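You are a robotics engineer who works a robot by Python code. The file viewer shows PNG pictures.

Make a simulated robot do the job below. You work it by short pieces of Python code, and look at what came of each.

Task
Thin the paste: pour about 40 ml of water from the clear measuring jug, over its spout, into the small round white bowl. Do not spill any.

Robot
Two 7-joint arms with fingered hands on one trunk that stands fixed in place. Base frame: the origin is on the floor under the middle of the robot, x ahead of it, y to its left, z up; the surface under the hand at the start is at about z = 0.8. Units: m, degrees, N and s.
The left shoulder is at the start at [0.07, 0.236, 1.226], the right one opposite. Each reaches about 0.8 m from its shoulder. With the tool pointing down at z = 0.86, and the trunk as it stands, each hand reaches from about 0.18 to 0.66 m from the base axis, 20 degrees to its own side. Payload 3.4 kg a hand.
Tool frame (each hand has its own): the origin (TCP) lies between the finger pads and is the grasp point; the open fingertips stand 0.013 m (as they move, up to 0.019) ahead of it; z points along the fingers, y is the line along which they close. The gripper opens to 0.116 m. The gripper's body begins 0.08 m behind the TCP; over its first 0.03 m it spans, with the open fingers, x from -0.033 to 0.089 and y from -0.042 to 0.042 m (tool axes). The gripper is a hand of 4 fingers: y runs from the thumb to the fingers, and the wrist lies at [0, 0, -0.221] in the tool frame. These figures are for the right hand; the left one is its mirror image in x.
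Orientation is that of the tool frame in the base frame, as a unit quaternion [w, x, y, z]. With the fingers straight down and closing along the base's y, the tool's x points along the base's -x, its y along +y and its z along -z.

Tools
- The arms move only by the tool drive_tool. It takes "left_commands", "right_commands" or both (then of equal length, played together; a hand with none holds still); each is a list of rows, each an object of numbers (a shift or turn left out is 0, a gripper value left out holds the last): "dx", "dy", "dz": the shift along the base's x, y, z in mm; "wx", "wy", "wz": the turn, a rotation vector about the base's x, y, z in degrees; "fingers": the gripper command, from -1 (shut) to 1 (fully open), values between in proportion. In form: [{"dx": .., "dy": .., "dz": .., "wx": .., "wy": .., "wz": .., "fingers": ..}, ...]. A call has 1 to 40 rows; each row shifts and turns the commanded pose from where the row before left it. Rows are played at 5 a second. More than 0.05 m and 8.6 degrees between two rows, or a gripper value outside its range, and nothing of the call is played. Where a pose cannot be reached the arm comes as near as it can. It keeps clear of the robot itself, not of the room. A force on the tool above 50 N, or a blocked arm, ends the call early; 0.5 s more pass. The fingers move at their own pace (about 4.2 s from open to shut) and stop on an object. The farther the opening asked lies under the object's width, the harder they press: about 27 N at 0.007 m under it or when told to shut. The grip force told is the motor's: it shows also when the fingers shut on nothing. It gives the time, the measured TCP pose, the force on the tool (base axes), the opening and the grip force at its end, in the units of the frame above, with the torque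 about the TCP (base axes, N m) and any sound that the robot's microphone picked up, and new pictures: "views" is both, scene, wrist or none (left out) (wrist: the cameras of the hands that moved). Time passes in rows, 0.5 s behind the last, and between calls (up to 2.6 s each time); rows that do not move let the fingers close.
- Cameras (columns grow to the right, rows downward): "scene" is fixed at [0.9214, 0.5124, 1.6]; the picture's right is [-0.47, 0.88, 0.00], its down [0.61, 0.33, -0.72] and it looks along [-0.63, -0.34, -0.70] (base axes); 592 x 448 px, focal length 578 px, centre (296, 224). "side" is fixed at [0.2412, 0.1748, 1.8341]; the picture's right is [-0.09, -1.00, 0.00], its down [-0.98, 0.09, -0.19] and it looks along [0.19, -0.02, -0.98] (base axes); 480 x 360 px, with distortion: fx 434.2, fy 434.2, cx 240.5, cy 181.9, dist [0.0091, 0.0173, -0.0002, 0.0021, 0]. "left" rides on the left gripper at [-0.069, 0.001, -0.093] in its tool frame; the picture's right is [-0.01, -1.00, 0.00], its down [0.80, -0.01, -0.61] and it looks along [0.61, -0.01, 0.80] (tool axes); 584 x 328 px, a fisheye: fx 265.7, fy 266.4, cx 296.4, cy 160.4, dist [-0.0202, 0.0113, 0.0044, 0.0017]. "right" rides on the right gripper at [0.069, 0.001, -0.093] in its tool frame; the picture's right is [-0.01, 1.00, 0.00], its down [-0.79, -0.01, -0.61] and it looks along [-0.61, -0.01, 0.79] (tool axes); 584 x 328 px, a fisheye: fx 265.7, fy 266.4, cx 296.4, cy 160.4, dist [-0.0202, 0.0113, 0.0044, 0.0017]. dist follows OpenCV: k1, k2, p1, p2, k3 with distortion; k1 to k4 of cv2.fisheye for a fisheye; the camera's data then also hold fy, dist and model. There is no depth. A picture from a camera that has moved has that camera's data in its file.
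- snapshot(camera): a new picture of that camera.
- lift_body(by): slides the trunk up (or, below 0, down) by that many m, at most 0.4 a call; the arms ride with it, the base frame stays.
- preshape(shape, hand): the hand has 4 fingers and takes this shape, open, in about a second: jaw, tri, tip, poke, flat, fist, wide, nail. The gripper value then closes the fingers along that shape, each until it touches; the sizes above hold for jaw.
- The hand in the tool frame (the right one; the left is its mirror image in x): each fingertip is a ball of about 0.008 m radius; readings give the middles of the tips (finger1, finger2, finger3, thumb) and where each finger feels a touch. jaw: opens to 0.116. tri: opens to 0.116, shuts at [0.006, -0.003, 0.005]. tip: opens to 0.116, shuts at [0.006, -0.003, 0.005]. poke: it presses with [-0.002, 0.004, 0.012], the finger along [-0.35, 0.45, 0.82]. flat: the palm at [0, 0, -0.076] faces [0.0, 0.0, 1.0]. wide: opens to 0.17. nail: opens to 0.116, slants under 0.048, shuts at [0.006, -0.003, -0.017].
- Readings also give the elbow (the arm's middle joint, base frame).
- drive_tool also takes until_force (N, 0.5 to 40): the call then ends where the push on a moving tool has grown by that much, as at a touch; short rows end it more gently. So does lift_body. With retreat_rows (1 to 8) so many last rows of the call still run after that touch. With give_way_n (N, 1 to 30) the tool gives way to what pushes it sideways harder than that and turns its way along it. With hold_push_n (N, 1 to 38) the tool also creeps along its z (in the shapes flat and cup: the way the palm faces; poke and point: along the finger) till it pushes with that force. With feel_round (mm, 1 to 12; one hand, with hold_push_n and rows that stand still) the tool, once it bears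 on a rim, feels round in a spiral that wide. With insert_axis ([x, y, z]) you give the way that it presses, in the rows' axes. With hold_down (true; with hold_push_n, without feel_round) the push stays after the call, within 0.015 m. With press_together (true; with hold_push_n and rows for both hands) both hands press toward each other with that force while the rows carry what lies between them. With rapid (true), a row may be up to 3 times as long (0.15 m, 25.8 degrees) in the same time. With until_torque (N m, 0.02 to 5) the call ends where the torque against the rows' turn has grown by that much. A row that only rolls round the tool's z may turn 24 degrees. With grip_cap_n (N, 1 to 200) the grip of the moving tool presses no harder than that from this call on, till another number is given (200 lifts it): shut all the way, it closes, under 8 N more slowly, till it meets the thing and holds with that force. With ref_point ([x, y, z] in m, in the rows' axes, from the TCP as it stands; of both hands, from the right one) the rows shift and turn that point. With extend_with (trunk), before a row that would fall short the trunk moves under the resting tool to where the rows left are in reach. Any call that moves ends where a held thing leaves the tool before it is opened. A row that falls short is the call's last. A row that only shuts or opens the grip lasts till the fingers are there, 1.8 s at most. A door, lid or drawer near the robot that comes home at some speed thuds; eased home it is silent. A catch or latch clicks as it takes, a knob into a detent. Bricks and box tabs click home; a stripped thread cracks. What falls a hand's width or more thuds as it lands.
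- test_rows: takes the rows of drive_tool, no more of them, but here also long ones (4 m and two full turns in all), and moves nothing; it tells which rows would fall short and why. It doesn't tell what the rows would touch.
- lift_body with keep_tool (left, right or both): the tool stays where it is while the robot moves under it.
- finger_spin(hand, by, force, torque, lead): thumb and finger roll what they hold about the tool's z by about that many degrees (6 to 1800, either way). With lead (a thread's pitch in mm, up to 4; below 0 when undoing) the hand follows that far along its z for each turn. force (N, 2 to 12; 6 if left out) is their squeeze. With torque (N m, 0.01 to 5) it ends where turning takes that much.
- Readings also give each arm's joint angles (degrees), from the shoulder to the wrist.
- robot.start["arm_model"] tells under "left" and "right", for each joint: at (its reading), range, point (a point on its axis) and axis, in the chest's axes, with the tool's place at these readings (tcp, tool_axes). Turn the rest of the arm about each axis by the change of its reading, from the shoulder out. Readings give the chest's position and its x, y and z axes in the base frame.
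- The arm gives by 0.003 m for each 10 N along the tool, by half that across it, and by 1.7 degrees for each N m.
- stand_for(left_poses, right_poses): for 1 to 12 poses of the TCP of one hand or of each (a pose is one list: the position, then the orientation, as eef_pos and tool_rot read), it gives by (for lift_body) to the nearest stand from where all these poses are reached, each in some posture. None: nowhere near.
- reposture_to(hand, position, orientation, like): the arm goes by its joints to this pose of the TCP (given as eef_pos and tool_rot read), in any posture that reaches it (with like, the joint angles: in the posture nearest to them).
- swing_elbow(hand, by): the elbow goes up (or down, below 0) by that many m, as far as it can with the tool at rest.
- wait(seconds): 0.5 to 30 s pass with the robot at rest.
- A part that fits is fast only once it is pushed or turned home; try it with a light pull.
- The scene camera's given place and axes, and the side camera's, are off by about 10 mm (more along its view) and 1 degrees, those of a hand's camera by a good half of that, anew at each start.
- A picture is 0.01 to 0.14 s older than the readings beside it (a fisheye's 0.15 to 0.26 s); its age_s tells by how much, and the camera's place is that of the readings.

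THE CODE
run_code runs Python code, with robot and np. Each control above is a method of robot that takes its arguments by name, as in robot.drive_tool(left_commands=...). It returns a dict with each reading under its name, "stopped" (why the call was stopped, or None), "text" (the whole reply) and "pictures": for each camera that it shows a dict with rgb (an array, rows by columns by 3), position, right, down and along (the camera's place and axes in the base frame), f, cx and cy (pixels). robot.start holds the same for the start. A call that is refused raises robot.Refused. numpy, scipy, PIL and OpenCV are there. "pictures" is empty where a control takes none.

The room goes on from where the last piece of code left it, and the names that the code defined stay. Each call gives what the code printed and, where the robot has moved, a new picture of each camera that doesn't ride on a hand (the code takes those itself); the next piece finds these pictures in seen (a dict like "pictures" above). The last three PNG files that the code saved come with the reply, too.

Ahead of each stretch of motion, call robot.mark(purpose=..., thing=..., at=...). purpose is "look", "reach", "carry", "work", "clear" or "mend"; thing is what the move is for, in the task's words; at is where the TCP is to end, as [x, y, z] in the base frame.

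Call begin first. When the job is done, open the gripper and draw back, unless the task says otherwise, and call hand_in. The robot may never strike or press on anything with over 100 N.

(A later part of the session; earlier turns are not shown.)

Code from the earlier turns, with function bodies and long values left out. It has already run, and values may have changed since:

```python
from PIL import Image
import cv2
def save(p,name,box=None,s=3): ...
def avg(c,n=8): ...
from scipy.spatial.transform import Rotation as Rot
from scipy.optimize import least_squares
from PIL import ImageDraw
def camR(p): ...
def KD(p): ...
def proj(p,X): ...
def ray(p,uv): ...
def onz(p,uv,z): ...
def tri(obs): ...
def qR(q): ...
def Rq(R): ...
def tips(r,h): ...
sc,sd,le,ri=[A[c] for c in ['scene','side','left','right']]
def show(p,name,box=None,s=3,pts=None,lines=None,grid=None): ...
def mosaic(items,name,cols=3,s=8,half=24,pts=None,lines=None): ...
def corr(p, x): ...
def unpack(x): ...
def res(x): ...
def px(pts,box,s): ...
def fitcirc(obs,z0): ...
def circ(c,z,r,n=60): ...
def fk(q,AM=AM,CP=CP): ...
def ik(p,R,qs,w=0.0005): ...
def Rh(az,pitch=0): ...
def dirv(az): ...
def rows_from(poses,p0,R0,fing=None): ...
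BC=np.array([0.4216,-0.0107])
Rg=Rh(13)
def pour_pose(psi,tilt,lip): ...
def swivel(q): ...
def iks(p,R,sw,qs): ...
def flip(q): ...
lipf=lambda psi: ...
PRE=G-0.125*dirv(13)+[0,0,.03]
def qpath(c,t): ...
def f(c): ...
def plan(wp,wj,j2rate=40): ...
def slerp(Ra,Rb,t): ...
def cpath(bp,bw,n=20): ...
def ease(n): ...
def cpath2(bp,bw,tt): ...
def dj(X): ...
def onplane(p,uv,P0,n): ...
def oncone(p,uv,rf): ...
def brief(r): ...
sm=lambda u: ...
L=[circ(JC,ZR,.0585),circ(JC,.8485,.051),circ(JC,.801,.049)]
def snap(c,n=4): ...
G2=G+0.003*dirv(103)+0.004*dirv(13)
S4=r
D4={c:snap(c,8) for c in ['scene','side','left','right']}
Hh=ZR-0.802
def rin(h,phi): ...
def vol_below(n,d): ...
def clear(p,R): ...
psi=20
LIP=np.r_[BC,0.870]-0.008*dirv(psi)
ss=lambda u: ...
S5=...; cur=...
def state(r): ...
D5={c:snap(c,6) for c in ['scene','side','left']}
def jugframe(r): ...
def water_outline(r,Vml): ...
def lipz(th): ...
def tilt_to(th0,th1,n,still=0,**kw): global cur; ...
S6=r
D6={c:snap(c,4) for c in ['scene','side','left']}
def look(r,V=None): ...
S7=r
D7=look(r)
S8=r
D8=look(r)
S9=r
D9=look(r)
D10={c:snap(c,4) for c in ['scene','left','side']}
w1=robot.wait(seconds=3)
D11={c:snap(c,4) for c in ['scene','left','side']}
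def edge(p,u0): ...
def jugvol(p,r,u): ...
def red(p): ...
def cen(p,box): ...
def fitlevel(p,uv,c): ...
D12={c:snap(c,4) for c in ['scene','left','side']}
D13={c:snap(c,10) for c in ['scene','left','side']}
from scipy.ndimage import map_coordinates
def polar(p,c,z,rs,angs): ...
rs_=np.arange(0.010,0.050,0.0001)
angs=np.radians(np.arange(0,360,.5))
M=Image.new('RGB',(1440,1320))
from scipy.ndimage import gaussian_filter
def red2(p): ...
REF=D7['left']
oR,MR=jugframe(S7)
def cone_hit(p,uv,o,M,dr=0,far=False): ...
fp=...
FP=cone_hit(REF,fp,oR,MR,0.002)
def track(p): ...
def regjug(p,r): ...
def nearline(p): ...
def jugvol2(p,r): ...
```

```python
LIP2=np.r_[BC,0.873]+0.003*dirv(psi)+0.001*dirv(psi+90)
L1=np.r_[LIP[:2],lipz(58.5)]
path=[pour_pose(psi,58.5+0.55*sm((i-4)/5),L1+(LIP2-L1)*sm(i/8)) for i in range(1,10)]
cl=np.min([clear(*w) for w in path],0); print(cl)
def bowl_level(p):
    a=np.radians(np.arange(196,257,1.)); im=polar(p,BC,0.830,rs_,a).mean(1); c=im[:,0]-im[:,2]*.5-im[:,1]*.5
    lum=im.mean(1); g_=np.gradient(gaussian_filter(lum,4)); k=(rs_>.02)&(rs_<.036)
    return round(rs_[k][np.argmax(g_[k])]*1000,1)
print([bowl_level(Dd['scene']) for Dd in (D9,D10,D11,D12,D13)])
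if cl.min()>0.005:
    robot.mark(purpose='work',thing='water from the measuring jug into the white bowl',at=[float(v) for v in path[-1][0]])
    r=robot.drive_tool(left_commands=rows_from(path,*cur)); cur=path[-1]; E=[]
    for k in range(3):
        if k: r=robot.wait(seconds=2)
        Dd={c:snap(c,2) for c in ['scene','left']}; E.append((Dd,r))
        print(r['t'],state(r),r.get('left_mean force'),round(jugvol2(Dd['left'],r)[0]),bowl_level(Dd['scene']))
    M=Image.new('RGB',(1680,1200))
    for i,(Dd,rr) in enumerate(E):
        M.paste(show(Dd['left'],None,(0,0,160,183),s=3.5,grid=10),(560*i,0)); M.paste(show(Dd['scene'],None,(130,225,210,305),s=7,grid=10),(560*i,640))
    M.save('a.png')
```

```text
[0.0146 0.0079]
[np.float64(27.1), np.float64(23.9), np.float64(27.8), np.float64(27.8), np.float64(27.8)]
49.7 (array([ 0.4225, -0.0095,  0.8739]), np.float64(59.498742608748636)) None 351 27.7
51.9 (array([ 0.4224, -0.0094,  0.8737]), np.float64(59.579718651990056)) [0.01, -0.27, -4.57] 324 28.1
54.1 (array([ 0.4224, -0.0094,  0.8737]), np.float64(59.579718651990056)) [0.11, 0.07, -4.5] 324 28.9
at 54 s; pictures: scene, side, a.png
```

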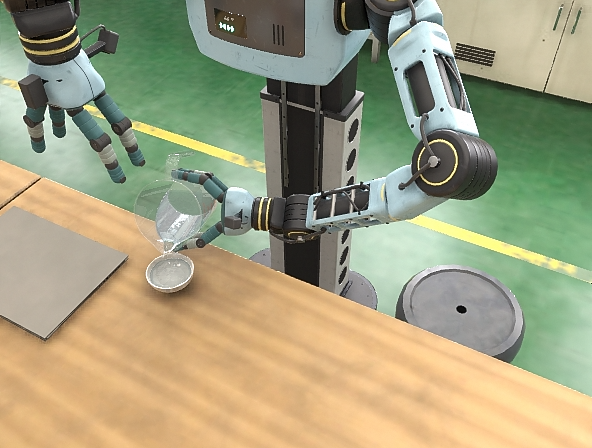

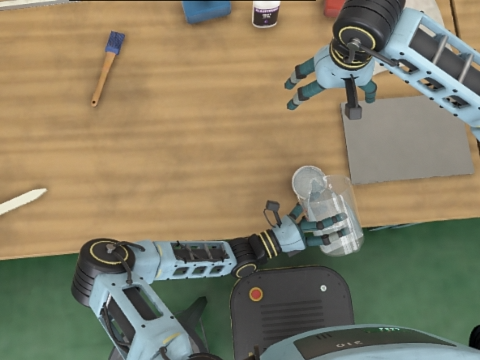

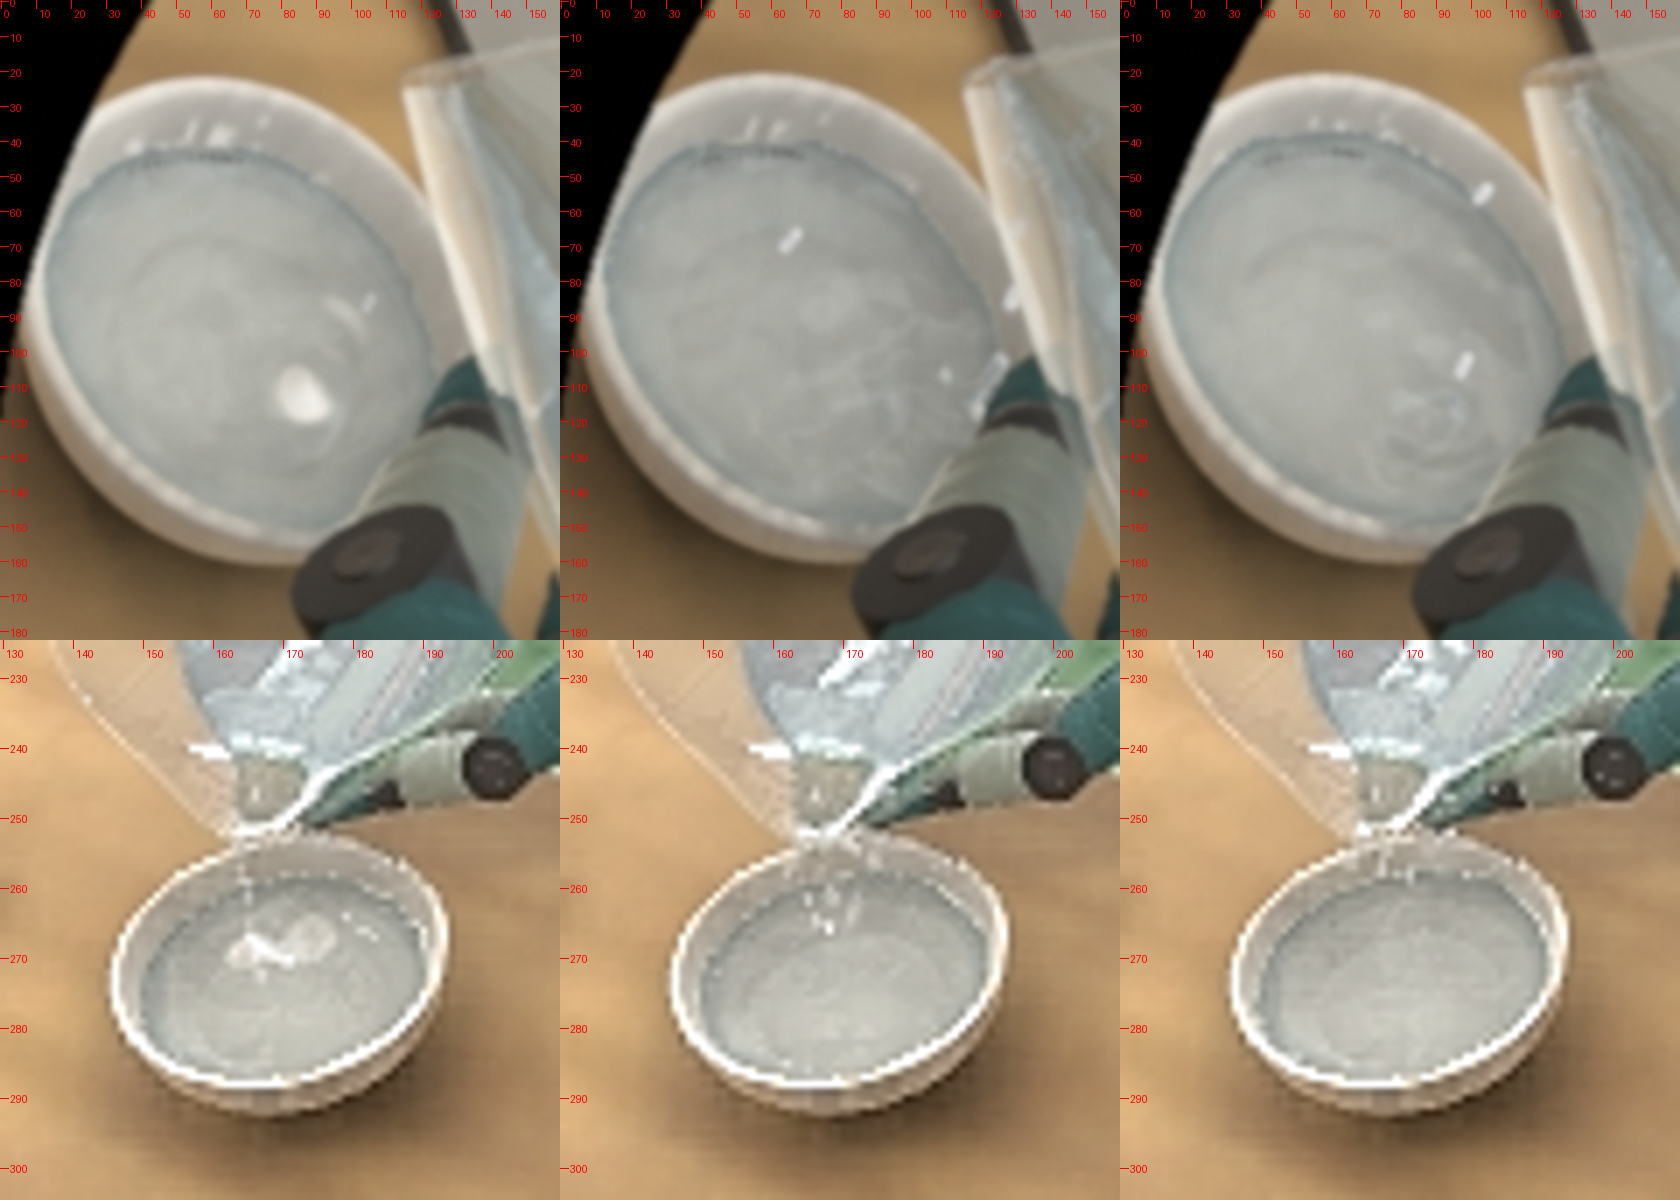

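```python
def hand_level(p):
    # gap between the rim's outer edge and the water's edge on the far side, in the rim's plane
    out=[]
    for a0 in range(270,345,15):
        im=polar(p,BC,0.830,rs_,np.radians(np.arange(a0,a0+15,1.))).mean(1)
        c=gaussian_filter(im[:,0]-im[:,1],4); k=(rs_>.02)&(rs_<.036); w=rs_[k][np.argmax(np.gradient(c)[k])]
        b=gaussian_filter(im[:,2],3); k=rs_>.039; e=rs_[k][np.argmin(np.gradient(b)[k])]; out.append((e-w)*1000)
    return round(np.mean(out),1),np.round(out,1)
for Dd in [D9,D10,D11,D12,D13]+[e[0] for e in E]: print(hand_level(Dd['left']))
r=robot.wait(seconds=1)
Dd={c:snap(c,3) for c in ['scene','left']}; E.append((Dd,r))
print(r['t'],state(r),r.get('left_mean force'),round(jugvol2(Dd['left'],r)[0]),bowl_level(Dd['scene']),hand_level(Dd['left']))
M=Image.new('RGB',(1680,900))
M.paste(show(Dd['left'],None,(0,0,360,300),s=3,grid=10),(0,0)); M.paste(show(Dd['scene'],None,(130,205,210,305),s=7,grid=10),(1100,0)); M.save('a.png')
```

```text
(np.float64(23.3), array([22. , 23.9, 24. , 23.6, 22.8]))
(np.float64(20.2), array([18. , 21.5, 20.6, 20.4, 20.6]))
(np.float64(18.0), array([16.5, 17.9, 20.1, 18.7, 16.9]))
(np.float64(18.2), array([17.5, 18.2, 20. , 18.3, 16.8]))
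(np.float64(17.9), array([16.8, 18. , 19.7, 18.2, 16.9]))
(np.float64(16.7), array([16.3, 16.8, 17.1, 17.3, 15.9]))
(np.float64(15.6), array([16.1, 16. , 15.6, 15.5, 14.8]))
(np.float64(14.7), array([14.7, 15.7, 14.8, 14.3, 13.8]))
57.8 (array([ 0.4224, -0.0094,  0.8737]), np.float64(59.579718651990056)) [0.15, 0.13, -4.65] 346 30.6 (np.float64(13.3), array([13.1, 13.6, 13.7, 13.4, 12.6]))
at 58 s; pictures: scene, side, a.png
```

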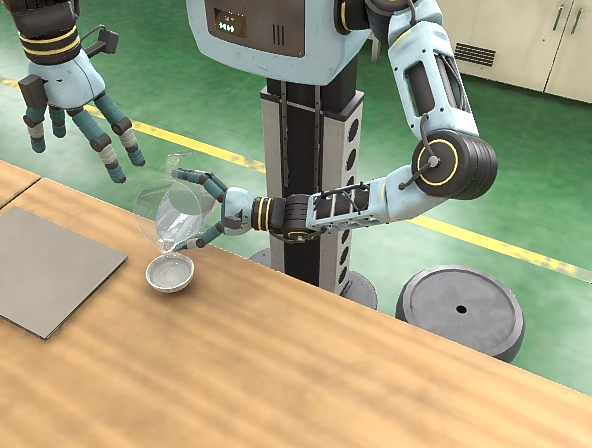

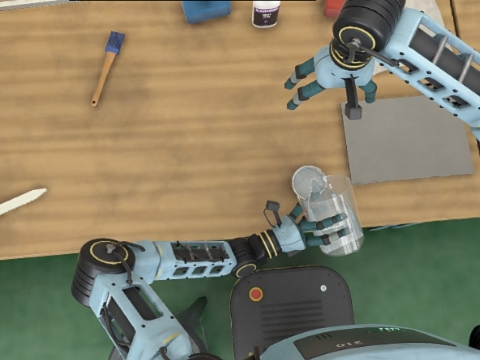

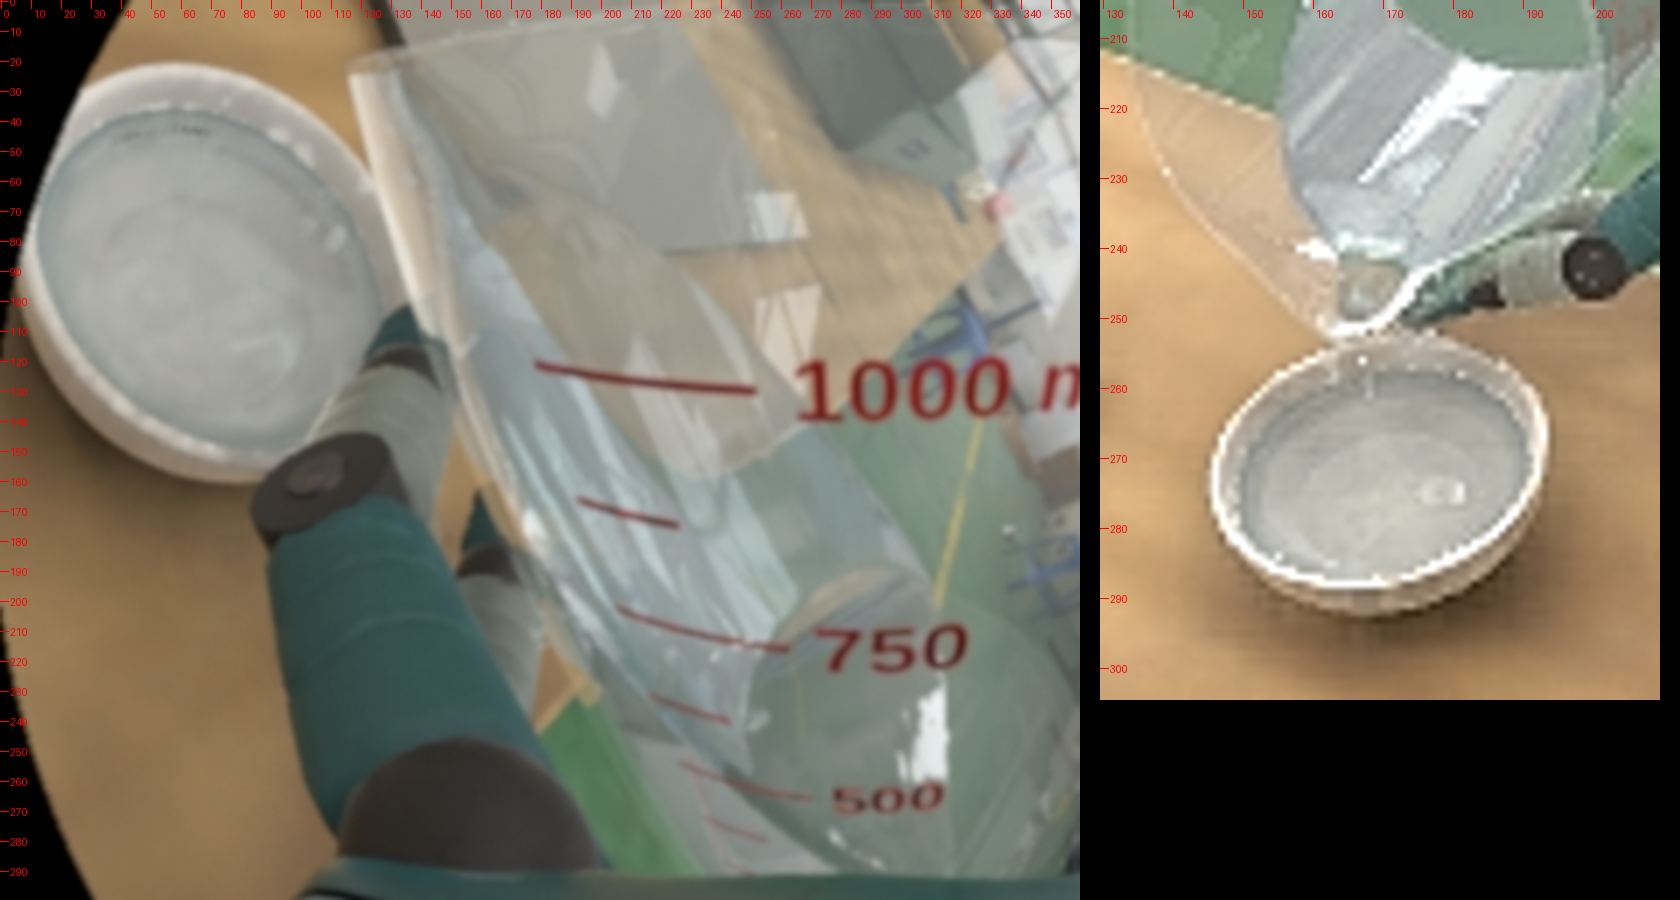

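```python
path=[pour_pose(psi,th,np.r_[LIP2[:2],np.interp(th,[48,55,59.05],[0.897,0.880,0.873])]) for th in 59.05+(48-59.05)*ease(9)]
cl=np.min([clear(*w) for w in path],0); print(cl)
robot.mark(purpose='work',thing='water from the measuring jug into the white bowl',at=[float(v) for v in path[-1][0]])
r=robot.drive_tool(left_commands=rows_from(path,*cur)+[{'dx':0}]*8); cur=path[-1]; brief(r); S14=r
D14={c:snap(c,6) for c in ['scene','left','side']}
print(state(r),bowl_level(D14['scene']),hand_level(D14['left']),jugvol2(D14['left'],r))
show(D14['left'],'a.png',(0,0,360,300),s=4,grid=10)
mosaic([(D14['scene'],(175,258)),(D14['side'],(312,196))],'c.png',s=8,half=45,cols=2)
```

```text
[0.0131 0.01  ]
t: 61.4
left_eef_pos: [0.3337, -0.0383, 0.9094]
left_tool_rot: [0.365, 0.133, 0.695, -0.605]
left_ft_force: [-0.5, 0.1, -4.9]
left_mean force: [-0.03, -0.04, -4.51]
left_wrist_torque: [0.05, -0.08, 0.02]
left_gripper_width: 0.1087
left_finger_force: 24.0
left_shape: wide
left_fingertips: [[-0.0184, 0.0705, 0.0017], [0.0192, 0.0645, 0.0036], [0.0185, -0.0602, 0.0049], [-0.0189, -0.0623, 0.0043]]
left_touch: [[-0.0192, 0.0641, -0.0005], [0.017, 0.0581, -0.0023], [0.0185, -0.0552, -0.0009], [-0.0189, -0.0573, 0.0]]
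left_joint angles: [58.0, 43.7, -121.9, 112.0, 75.4, 40.0, 108.9]
left_elbow: [0.2465, 0.41, 1.0955]
left joints allow a turn about the tool's z of: [360.0, -60.0]
chest position: [0.0041, 0.0002, 1.2247] | stopped: None
(array([ 0.4231, -0.0085,  0.8983]), np.float64(48.06363901132522)) 30.5 (np.float64(12.3), array([11.4, 12.4, 12.8, 12.9, 12.2])) (np.float64(328.4926671284305), array([331., 330., 325., 327.]), array([-0.6, -0.6, -2.4]), array([ 0.8 ,  0.54, -0.13]), array([0.01 , 0.05 , 0.052]))
at 61 s; pictures: scene, side, a.png, c.png
```

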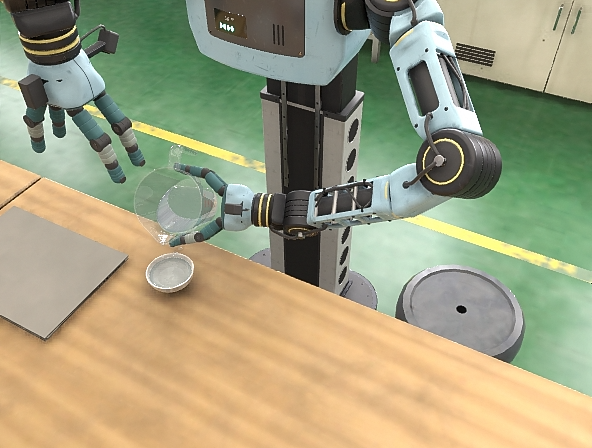

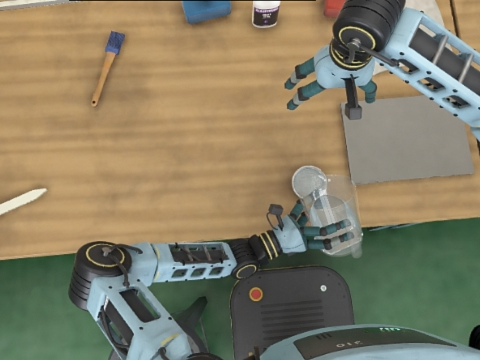

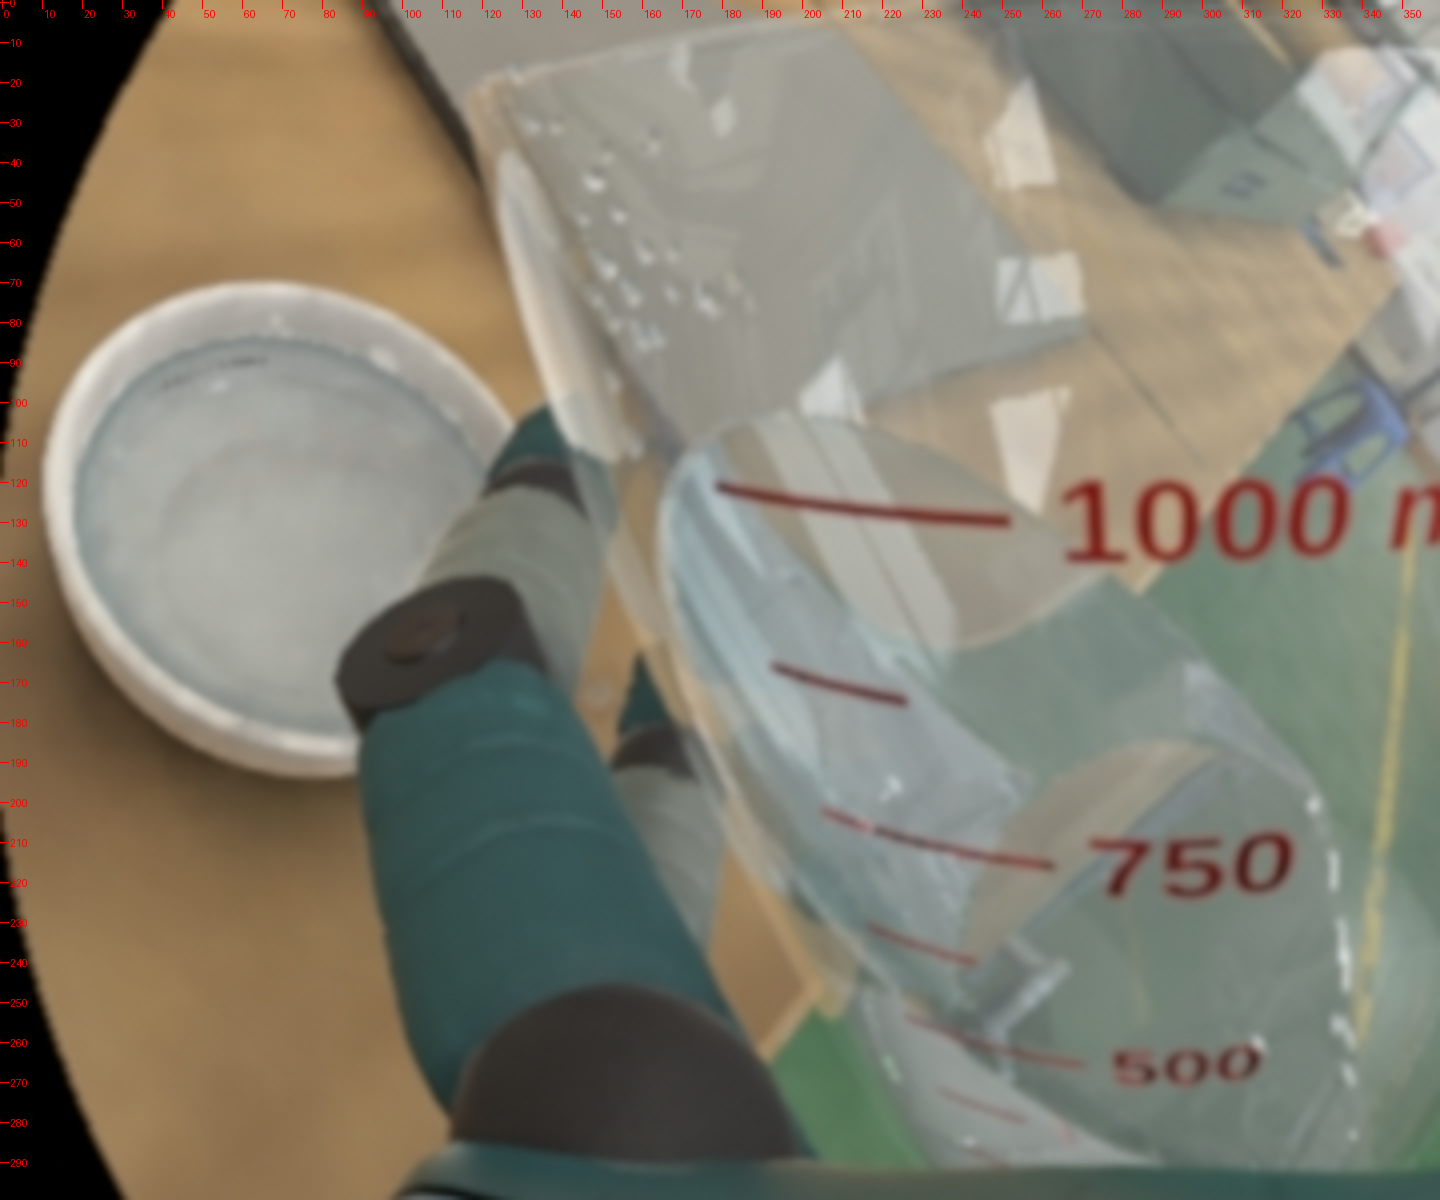

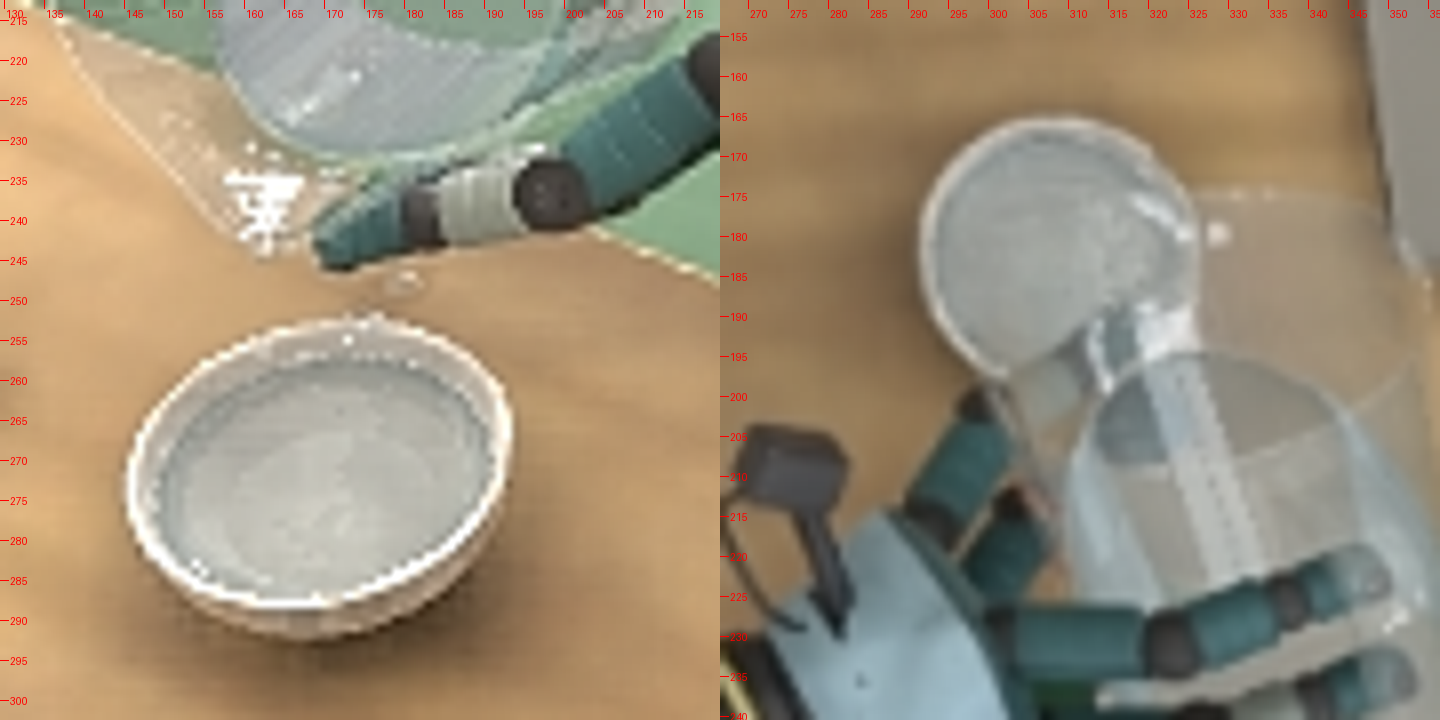

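```python
pa,Ra=cur; path=[]
for t in ease(14):
    p=pa.copy(); p[2]=pa[2]+(0.934-pa[2])*sm(t/0.7) if False else pa[2]+(0.934-pa[2])*(1-(1-t)**2)
    path.append((p,pour_pose(psi,48*(1-t),LIP)[1]))
cl=np.min([clear(*w) for w in path],0); print(cl)
assert cl.min()>0.01
robot.mark(purpose='carry',thing='clear measuring jug',at=[float(v) for v in G2])
r=robot.drive_tool(left_commands=rows_from(path,*cur)+[{'dx':0}]*5); cur=path[-1]; brief(r); S15=r
D15={c:snap(c,8) for c in ['scene','left','side']}
M=Image.new('RGB',(1260,1920))
for i,Dd in enumerate([D4,D15]): M.paste(show(Dd['left'],None,(185,135,395,295),s=6,grid=10),(0,960*i))
M.save('a.png')
mosaic([(D15['scene'],(175,258)),(D15['side'],(312,196))],'c.png',s=8,half=45,cols=2)
print(bowl_level(D15['scene']))
```

```text
[0.0155 0.0133]
t: 65.3
left_eef_pos: [0.3345, -0.0394, 0.9359]
left_tool_rot: [0.579, 0.402, 0.582, -0.407]
left_ft_force: [0.0, -0.3, -4.6]
left_mean force: [-0.09, -0.13, -4.61]
left_wrist_torque: [0.03, 0.0, -0.01]
left_gripper_width: 0.1087
left_finger_force: 23.6
left_shape: wide
left_fingertips: [[-0.0193, 0.069, 0.0024], [0.0192, 0.0645, 0.0036], [0.0185, -0.0602, 0.0049], [-0.0189, -0.0632, 0.0039]]
left_touch: [[-0.0194, 0.0638, -0.0009], [0.0185, 0.0582, -0.0019], [0.0185, -0.0544, -0.0006], [-0.0192, -0.0573, 0.0004]]
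left_joint angles: [57.0, 47.8, -117.1, 117.5, 76.1, 34.8, 59.5]
left_elbow: [0.2336, 0.4216, 1.103]
left joints allow a turn about the tool's z of: [350.0, -110.0]
chest position: [0.0041, 0.0003, 1.2249] | stopped: None
30.7
at 66 s; pictures: scene, side, a.png, c.png
```

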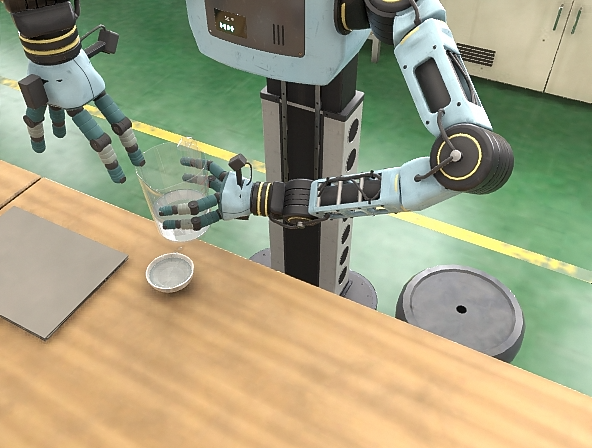

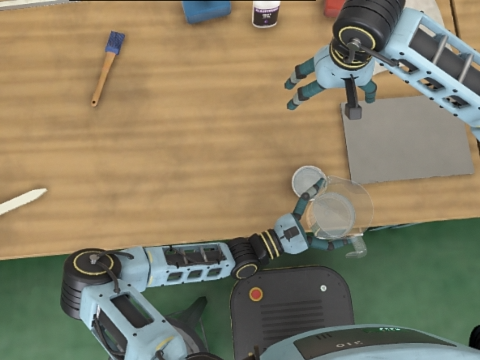

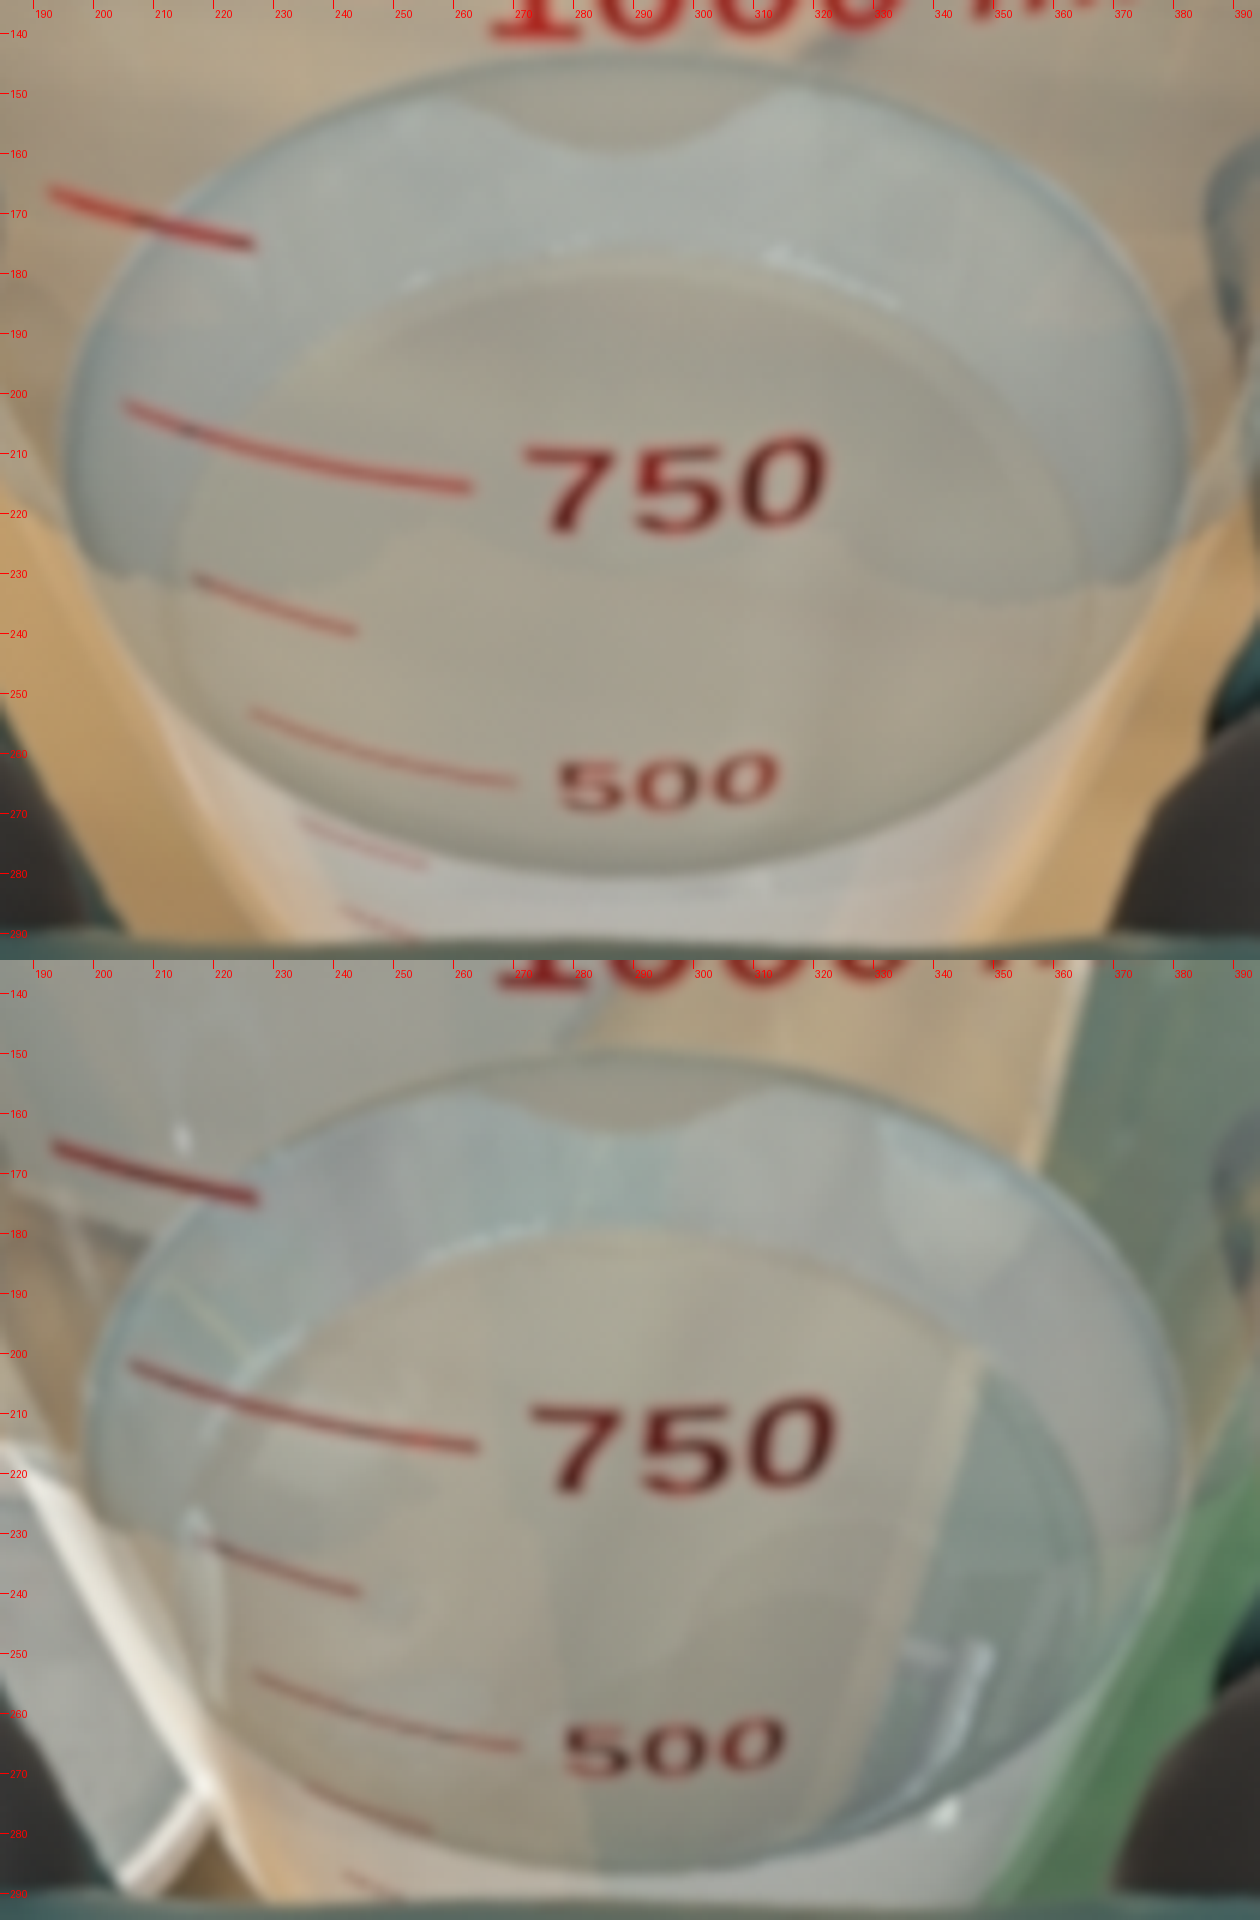

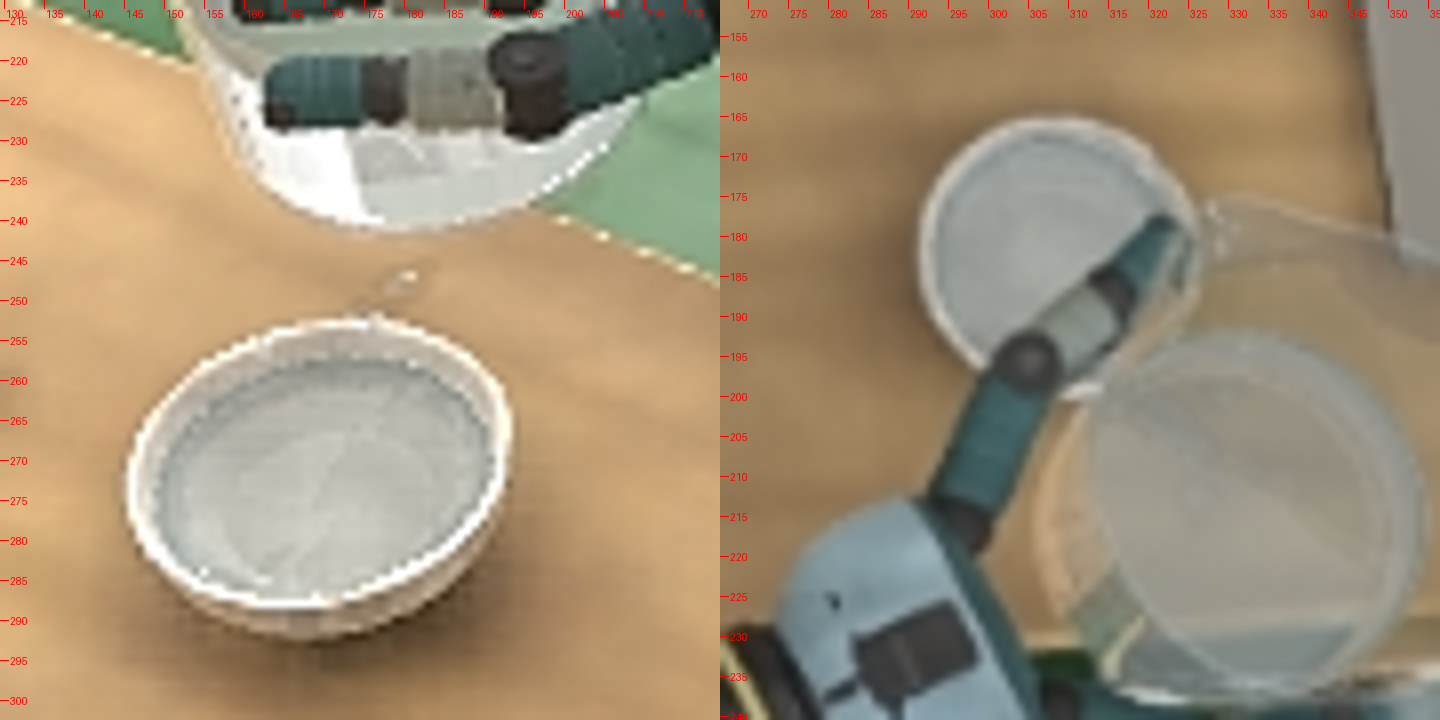

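```python
e4=px([(630,50),(800,66),(950,118),(1070,200),(1160,320),(1193,440),(1170,580),(1080,715),(950,810),(800,863),(630,880),(450,860),(300,795),(170,690),(85,560),(60,440),(100,300),(200,185),(330,108),(470,65)],(185,135),6)
e15=px(np.array([(630,1048),(800,1066),(950,1118),(1070,1198),(1155,1315),(1184,1440),(1158,1590),(1075,1710),(950,1800),(800,1855),(630,1875),(450,1850),(300,1785),(180,1680),(103,1550),(83,1440),(115,1305),(210,1190),(330,1112),(470,1066)])-[0,960],(185,135),6)
def level(p,r,uv):
    o,M,x=regjug(p,r)
    def f(y):
        X=(onplane(p,uv,o+M[:,2]*y[0],np.array([0,0,1.]))-o)@M
        return np.hypot(X[:,0]-y[1],X[:,1]-y[2])-(0.0478+0.0089*y[0]/Hh+y[3])
    return f,x
f4,x4=level(D4['left'],S4,e4); f15,x15=level(D15['left'],S15,e15); print(x4,x15)
s=least_squares(lambda y:np.r_[f4([y[0],*y[2:]]),f15([y[1],*y[2:]]),(y[0]-0.047)],[.047,.042,0,0,0]); print(s.x,np.std(s.fun))
up=np.array([0,0,1.]); print('poured',vol_below(up,s.x[0])-vol_below(up,s.x[1]))
# same with the jug taken as fixed in the hand
def level0(p,r,uv):
    o,M=jugframe(r)
    def f(y):
        X=(onplane(p,uv,o+M[:,2]*y[0],np.array([0,0,1.]))-o)@M
        return np.hypot(X[:,0]-y[1],X[:,1]-y[2])-(0.0478+0.0089*y[0]/Hh+y[3])
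    return f
g4,g15=level0(D4['left'],S4,e4),level0(D15['left'],S15,e15)
s=least_squares(lambda y:np.r_[g4([y[0],*y[2:]]),g15([y[1],*y[2:]]),(y[0]-0.047)],[.047,.042,0,0,0]); print(s.x,np.std(s.fun)); print('poured',vol_below(up,s.x[0])-vol_below(up,s.x[1]))
print(np.round(track(D15['left'])-track(D4['left']),2).T)
```

```text
[ 0.0002  0.0018  0.0001 -0.0053  0.0002  0.0037] [-0.0003  0.0009 -0.0005  0.0034  0.0033 -0.0027]
[ 0.047   0.0425 -0.0012 -0.0007  0.0003] 0.00030497735384647025
poured 36.800571146828645
[ 0.047   0.0423 -0.0013  0.0007  0.0003] 0.00038485883506480053
poured 38.0080086792928
[[ 1.38  0.75  1.25  1.75  2.25  0.25  2.25  6.5  -3.    1.25  1.5   5.38  0.75 -1.    1.75  1.    1.12]
 [-1.62 -1.88 -1.75 -1.5  -1.38 -1.12 -0.62  1.75 -0.62 -0.12  0.    2.12  0.25 -0.12  1.    1.    0.75]]
at 66 s; pictures: none, as the robot has not moved
```

```python
G3=G2-0.003*dirv(13)-0.003*dirv(103)
pa,Ra=cur; path=[]; N=32
for i in range(1,N+1):
    a=ss(i/27); p=pa+(G3-pa)*a; p[2]=pa[2]+(G3[2]+0.006-pa[2])*sm((i-18)/14)
    path.append((p,Rh(psi-90+(103-psi)*a)))
print(np.round([clear(*w) for w in path],3).T)
rows=rows_from(path,*cur)
tx=robot.test_rows(left_commands=rows_from(path+[(G3,Rg),(G3-.11*dirv(13),Rg),(G3-.14*dirv(13)+[0,0,.05],Rg)],*cur))['text']; print(tx)
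assert tx.startswith('every') and min(clear(*w)[1] for w in path)>0.015
robot.mark(purpose='carry',thing='clear measuring jug',at=[float(v) for v in G3])
r=robot.drive_tool(left_commands=rows); cur=path[-1]; brief(r)
if r['stopped'] is None:
    r=robot.drive_tool(left_commands=[{'dz':-1.3}]*7,until_force=3.5); brief(r)
S16=r
D16={c:snap(c,6) for c in ['scene','left','side']}
show(D16['left'],'a.png',s=2,lines=L)
```

```text
[[0.052 0.052 0.052 0.052 0.052 0.052 0.052 0.052 0.052 0.052 0.052 0.052 0.052 0.052 0.052 0.052 0.052 0.052 0.051 0.049 0.046 0.042 0.038 0.033
  0.028 0.023 0.018 0.014 0.01  0.007 0.005 0.004]
 [0.023 0.023 0.023 0.023 0.023 0.023 0.023 0.023 0.023 0.035 0.059 0.088 0.121 0.155 0.19  0.223 0.255 0.284 0.31  0.333 0.348 0.354 0.356 0.357
  0.358 0.358 0.358 0.357 0.357 0.356 0.356 0.356]]
every row is in reach
left fingertips at the last pose, as now bent (base frame): [[0.36, 0.513, 0.95], [0.364, 0.508, 0.912], [0.393, 0.388, 0.912], [0.392, 0.384, 0.95]]
t: 74.4
left_eef_pos: [0.5109, 0.4763, 0.8858]
left_tool_rot: [0.705, -0.08, 0.701, 0.078]
left_ft_force: [0.6, 0.6, -4.7]
left_wrist_torque: [0.02, -0.02, -0.04]
left_gripper_width: 0.1087
left_finger_force: 24.2
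left_shape: wide
left_fingertips: [[-0.0193, 0.069, 0.0024], [0.0192, 0.0645, 0.0036], [0.0185, -0.0602, 0.0049], [-0.0189, -0.0632, 0.0039]]
left_touch: [[-0.0187, 0.0642, -0.0012], [0.0181, 0.0585, -0.0008], [0.0181, -0.0544, -0.0013], [-0.0197, -0.0579, 0.0]]
left_joint angles: [48.5, 72.5, -108.5, 90.8, 118.1, 67.8, 64.8]
left_elbow: [0.1458, 0.4856, 1.148]
left joints allow a turn about the tool's z of: [240.0, -110.0]
chest position: [0.0038, 0.0029, 1.2258] | stopped: None
t: 76.5
left_eef_pos: [0.511, 0.4759, 0.8805]
left_tool_rot: [0.705, -0.08, 0.7, 0.08]
left_ft_force: [-0.3, -1.0, -3.2]
left_wrist_torque: [0.02, -0.1, -0.03]
left_gripper_width: 0.1087
left_finger_force: 24.1
left_shape: wide
left_fingertips: [[-0.0193, 0.069, 0.0024], [0.0192, 0.0645, 0.0036], [0.0185, -0.0602, 0.0049], [-0.0189, -0.0632, 0.0039]]
left_touch: [[-0.0184, 0.0645, -0.0007], [0.0178, 0.0585, -0.0008], [0.0181, -0.0549, -0.0013], [-0.0191, -0.0574, 0.0001]]
left_joint angles: [47.6, 71.2, -108.4, 89.0, 117.9, 68.3, 65.6]
left_elbow: [0.1454, 0.4878, 1.1427]
left joints allow a turn about the tool's z of: [240.0, -110.0]
chest position: [0.0034, 0.0024, 1.2258]
stopped in row 7 (left hand): the force on the tool changed by as much as was asked; the commanded pose now lies on the row's line, as far along as the tool got | stopped: stopped in row 7 (left hand): the force on the tool changed by as much as was asked; the commanded pose now lies on the row's line, as far along as the tool got
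at 76 s; pictures: scene, side, a.png
```

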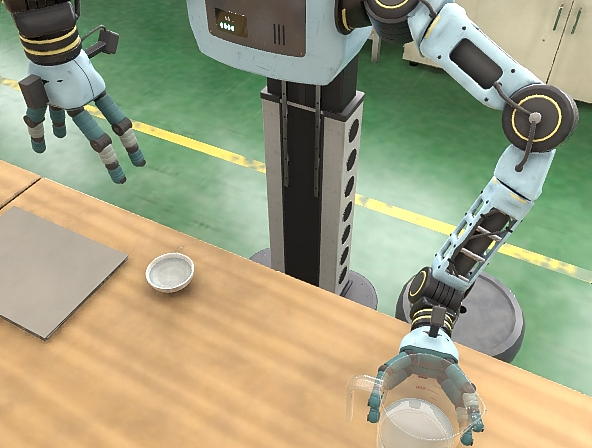

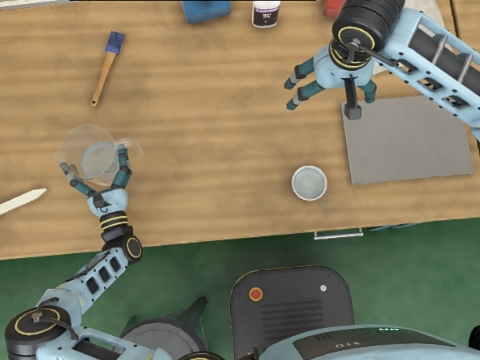

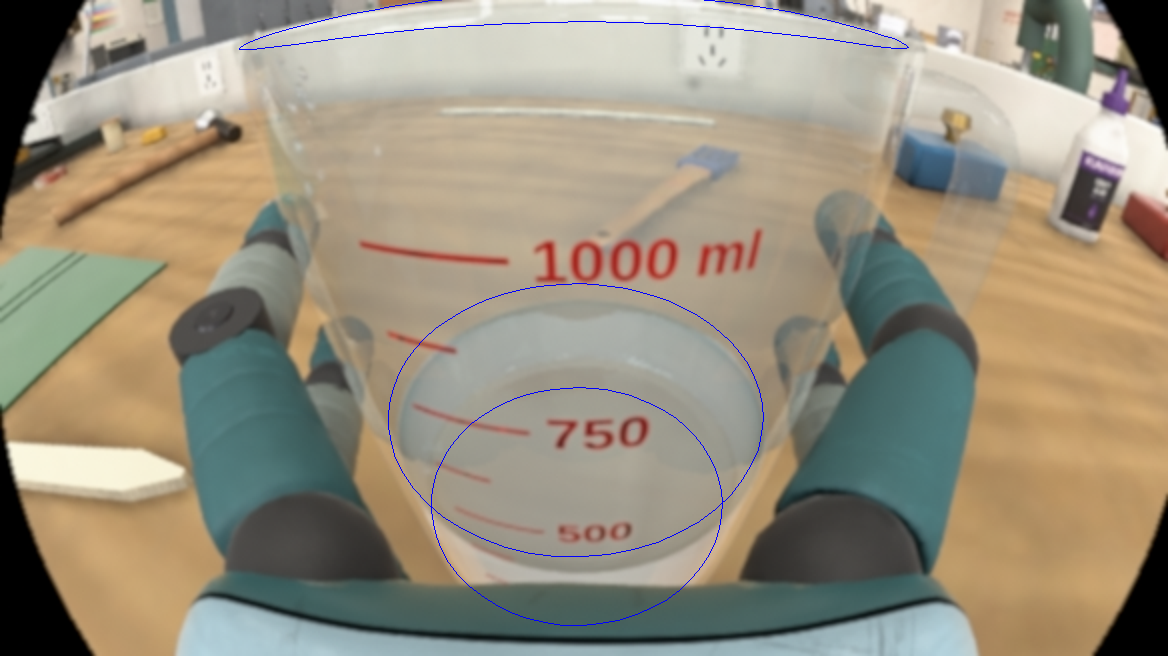

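```python
pa=np.array([G3[0],G3[1],0.8803]); END=PRE-0.01*dirv(13)+[0,0,0.01]
robot.mark(purpose='clear',thing='clear measuring jug',at=[float(v) for v in END])
path=[];fg=[]
for t in ease(13):
    p=pa+(END-pa)*t; p[2]=pa[2]+(END[2]-pa[2])*sm((t-.3)/.7); p+=0.0015*dirv(103)*min(1,t/.05)*(1-t); path.append((p,Rg)); fg.append(1 if t>.55 else .58)
rows=[{'fingers':0.58}]+rows_from(path,pa,Rg,fg)
r=robot.drive_tool(left_commands=rows); brief(r); S17=r
D17={c:snap(c,10) for c in ['scene','left','side']}
show(D17['left'],'a.png',(200,10,415,215),s=5.5,grid=10)
mosaic([(sc,(172,262)),(D17['scene'],(172,262)),(sd,(314,195)),(D17['side'],(314,195))],'c.png',s=8,half=40,cols=2)
mosaic([(D17['scene'],(415,400)),(D17['side'],(100,160)),(D17['left'],(295,120))],'b.png',s=3,half=95,lines=L)
print(bowl_level(D17['scene']))
```

```text
t: 81.3
left_eef_pos: [0.3798, 0.4481, 0.9214]
left_tool_rot: [0.705, -0.08, 0.7, 0.079]
left_ft_force: [-0.8, 0.0, -0.1]
left_wrist_torque: [0.03, -0.02, 0.0]
left_gripper_width: 0.1695
left_finger_force: 0.0
left_shape: wide
left_fingertips: [[-0.0187, 0.0938, -0.014], [0.0189, 0.0926, -0.0129], [0.019, -0.0946, -0.0142], [-0.0192, -0.0951, -0.0135]]
left_joint angles: [38.2, 88.8, -111.6, 115.9, 109.4, 82.2, 59.8]
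left_elbow: [0.0821, 0.5104, 1.1922]
left joints allow a turn about the tool's z of: [230.0, -110.0]
chest position: [0.0036, 0.0021, 1.2259] | stopped: None
30.9
at 81 s; pictures: scene, side, a.png, c.png, b.png
```

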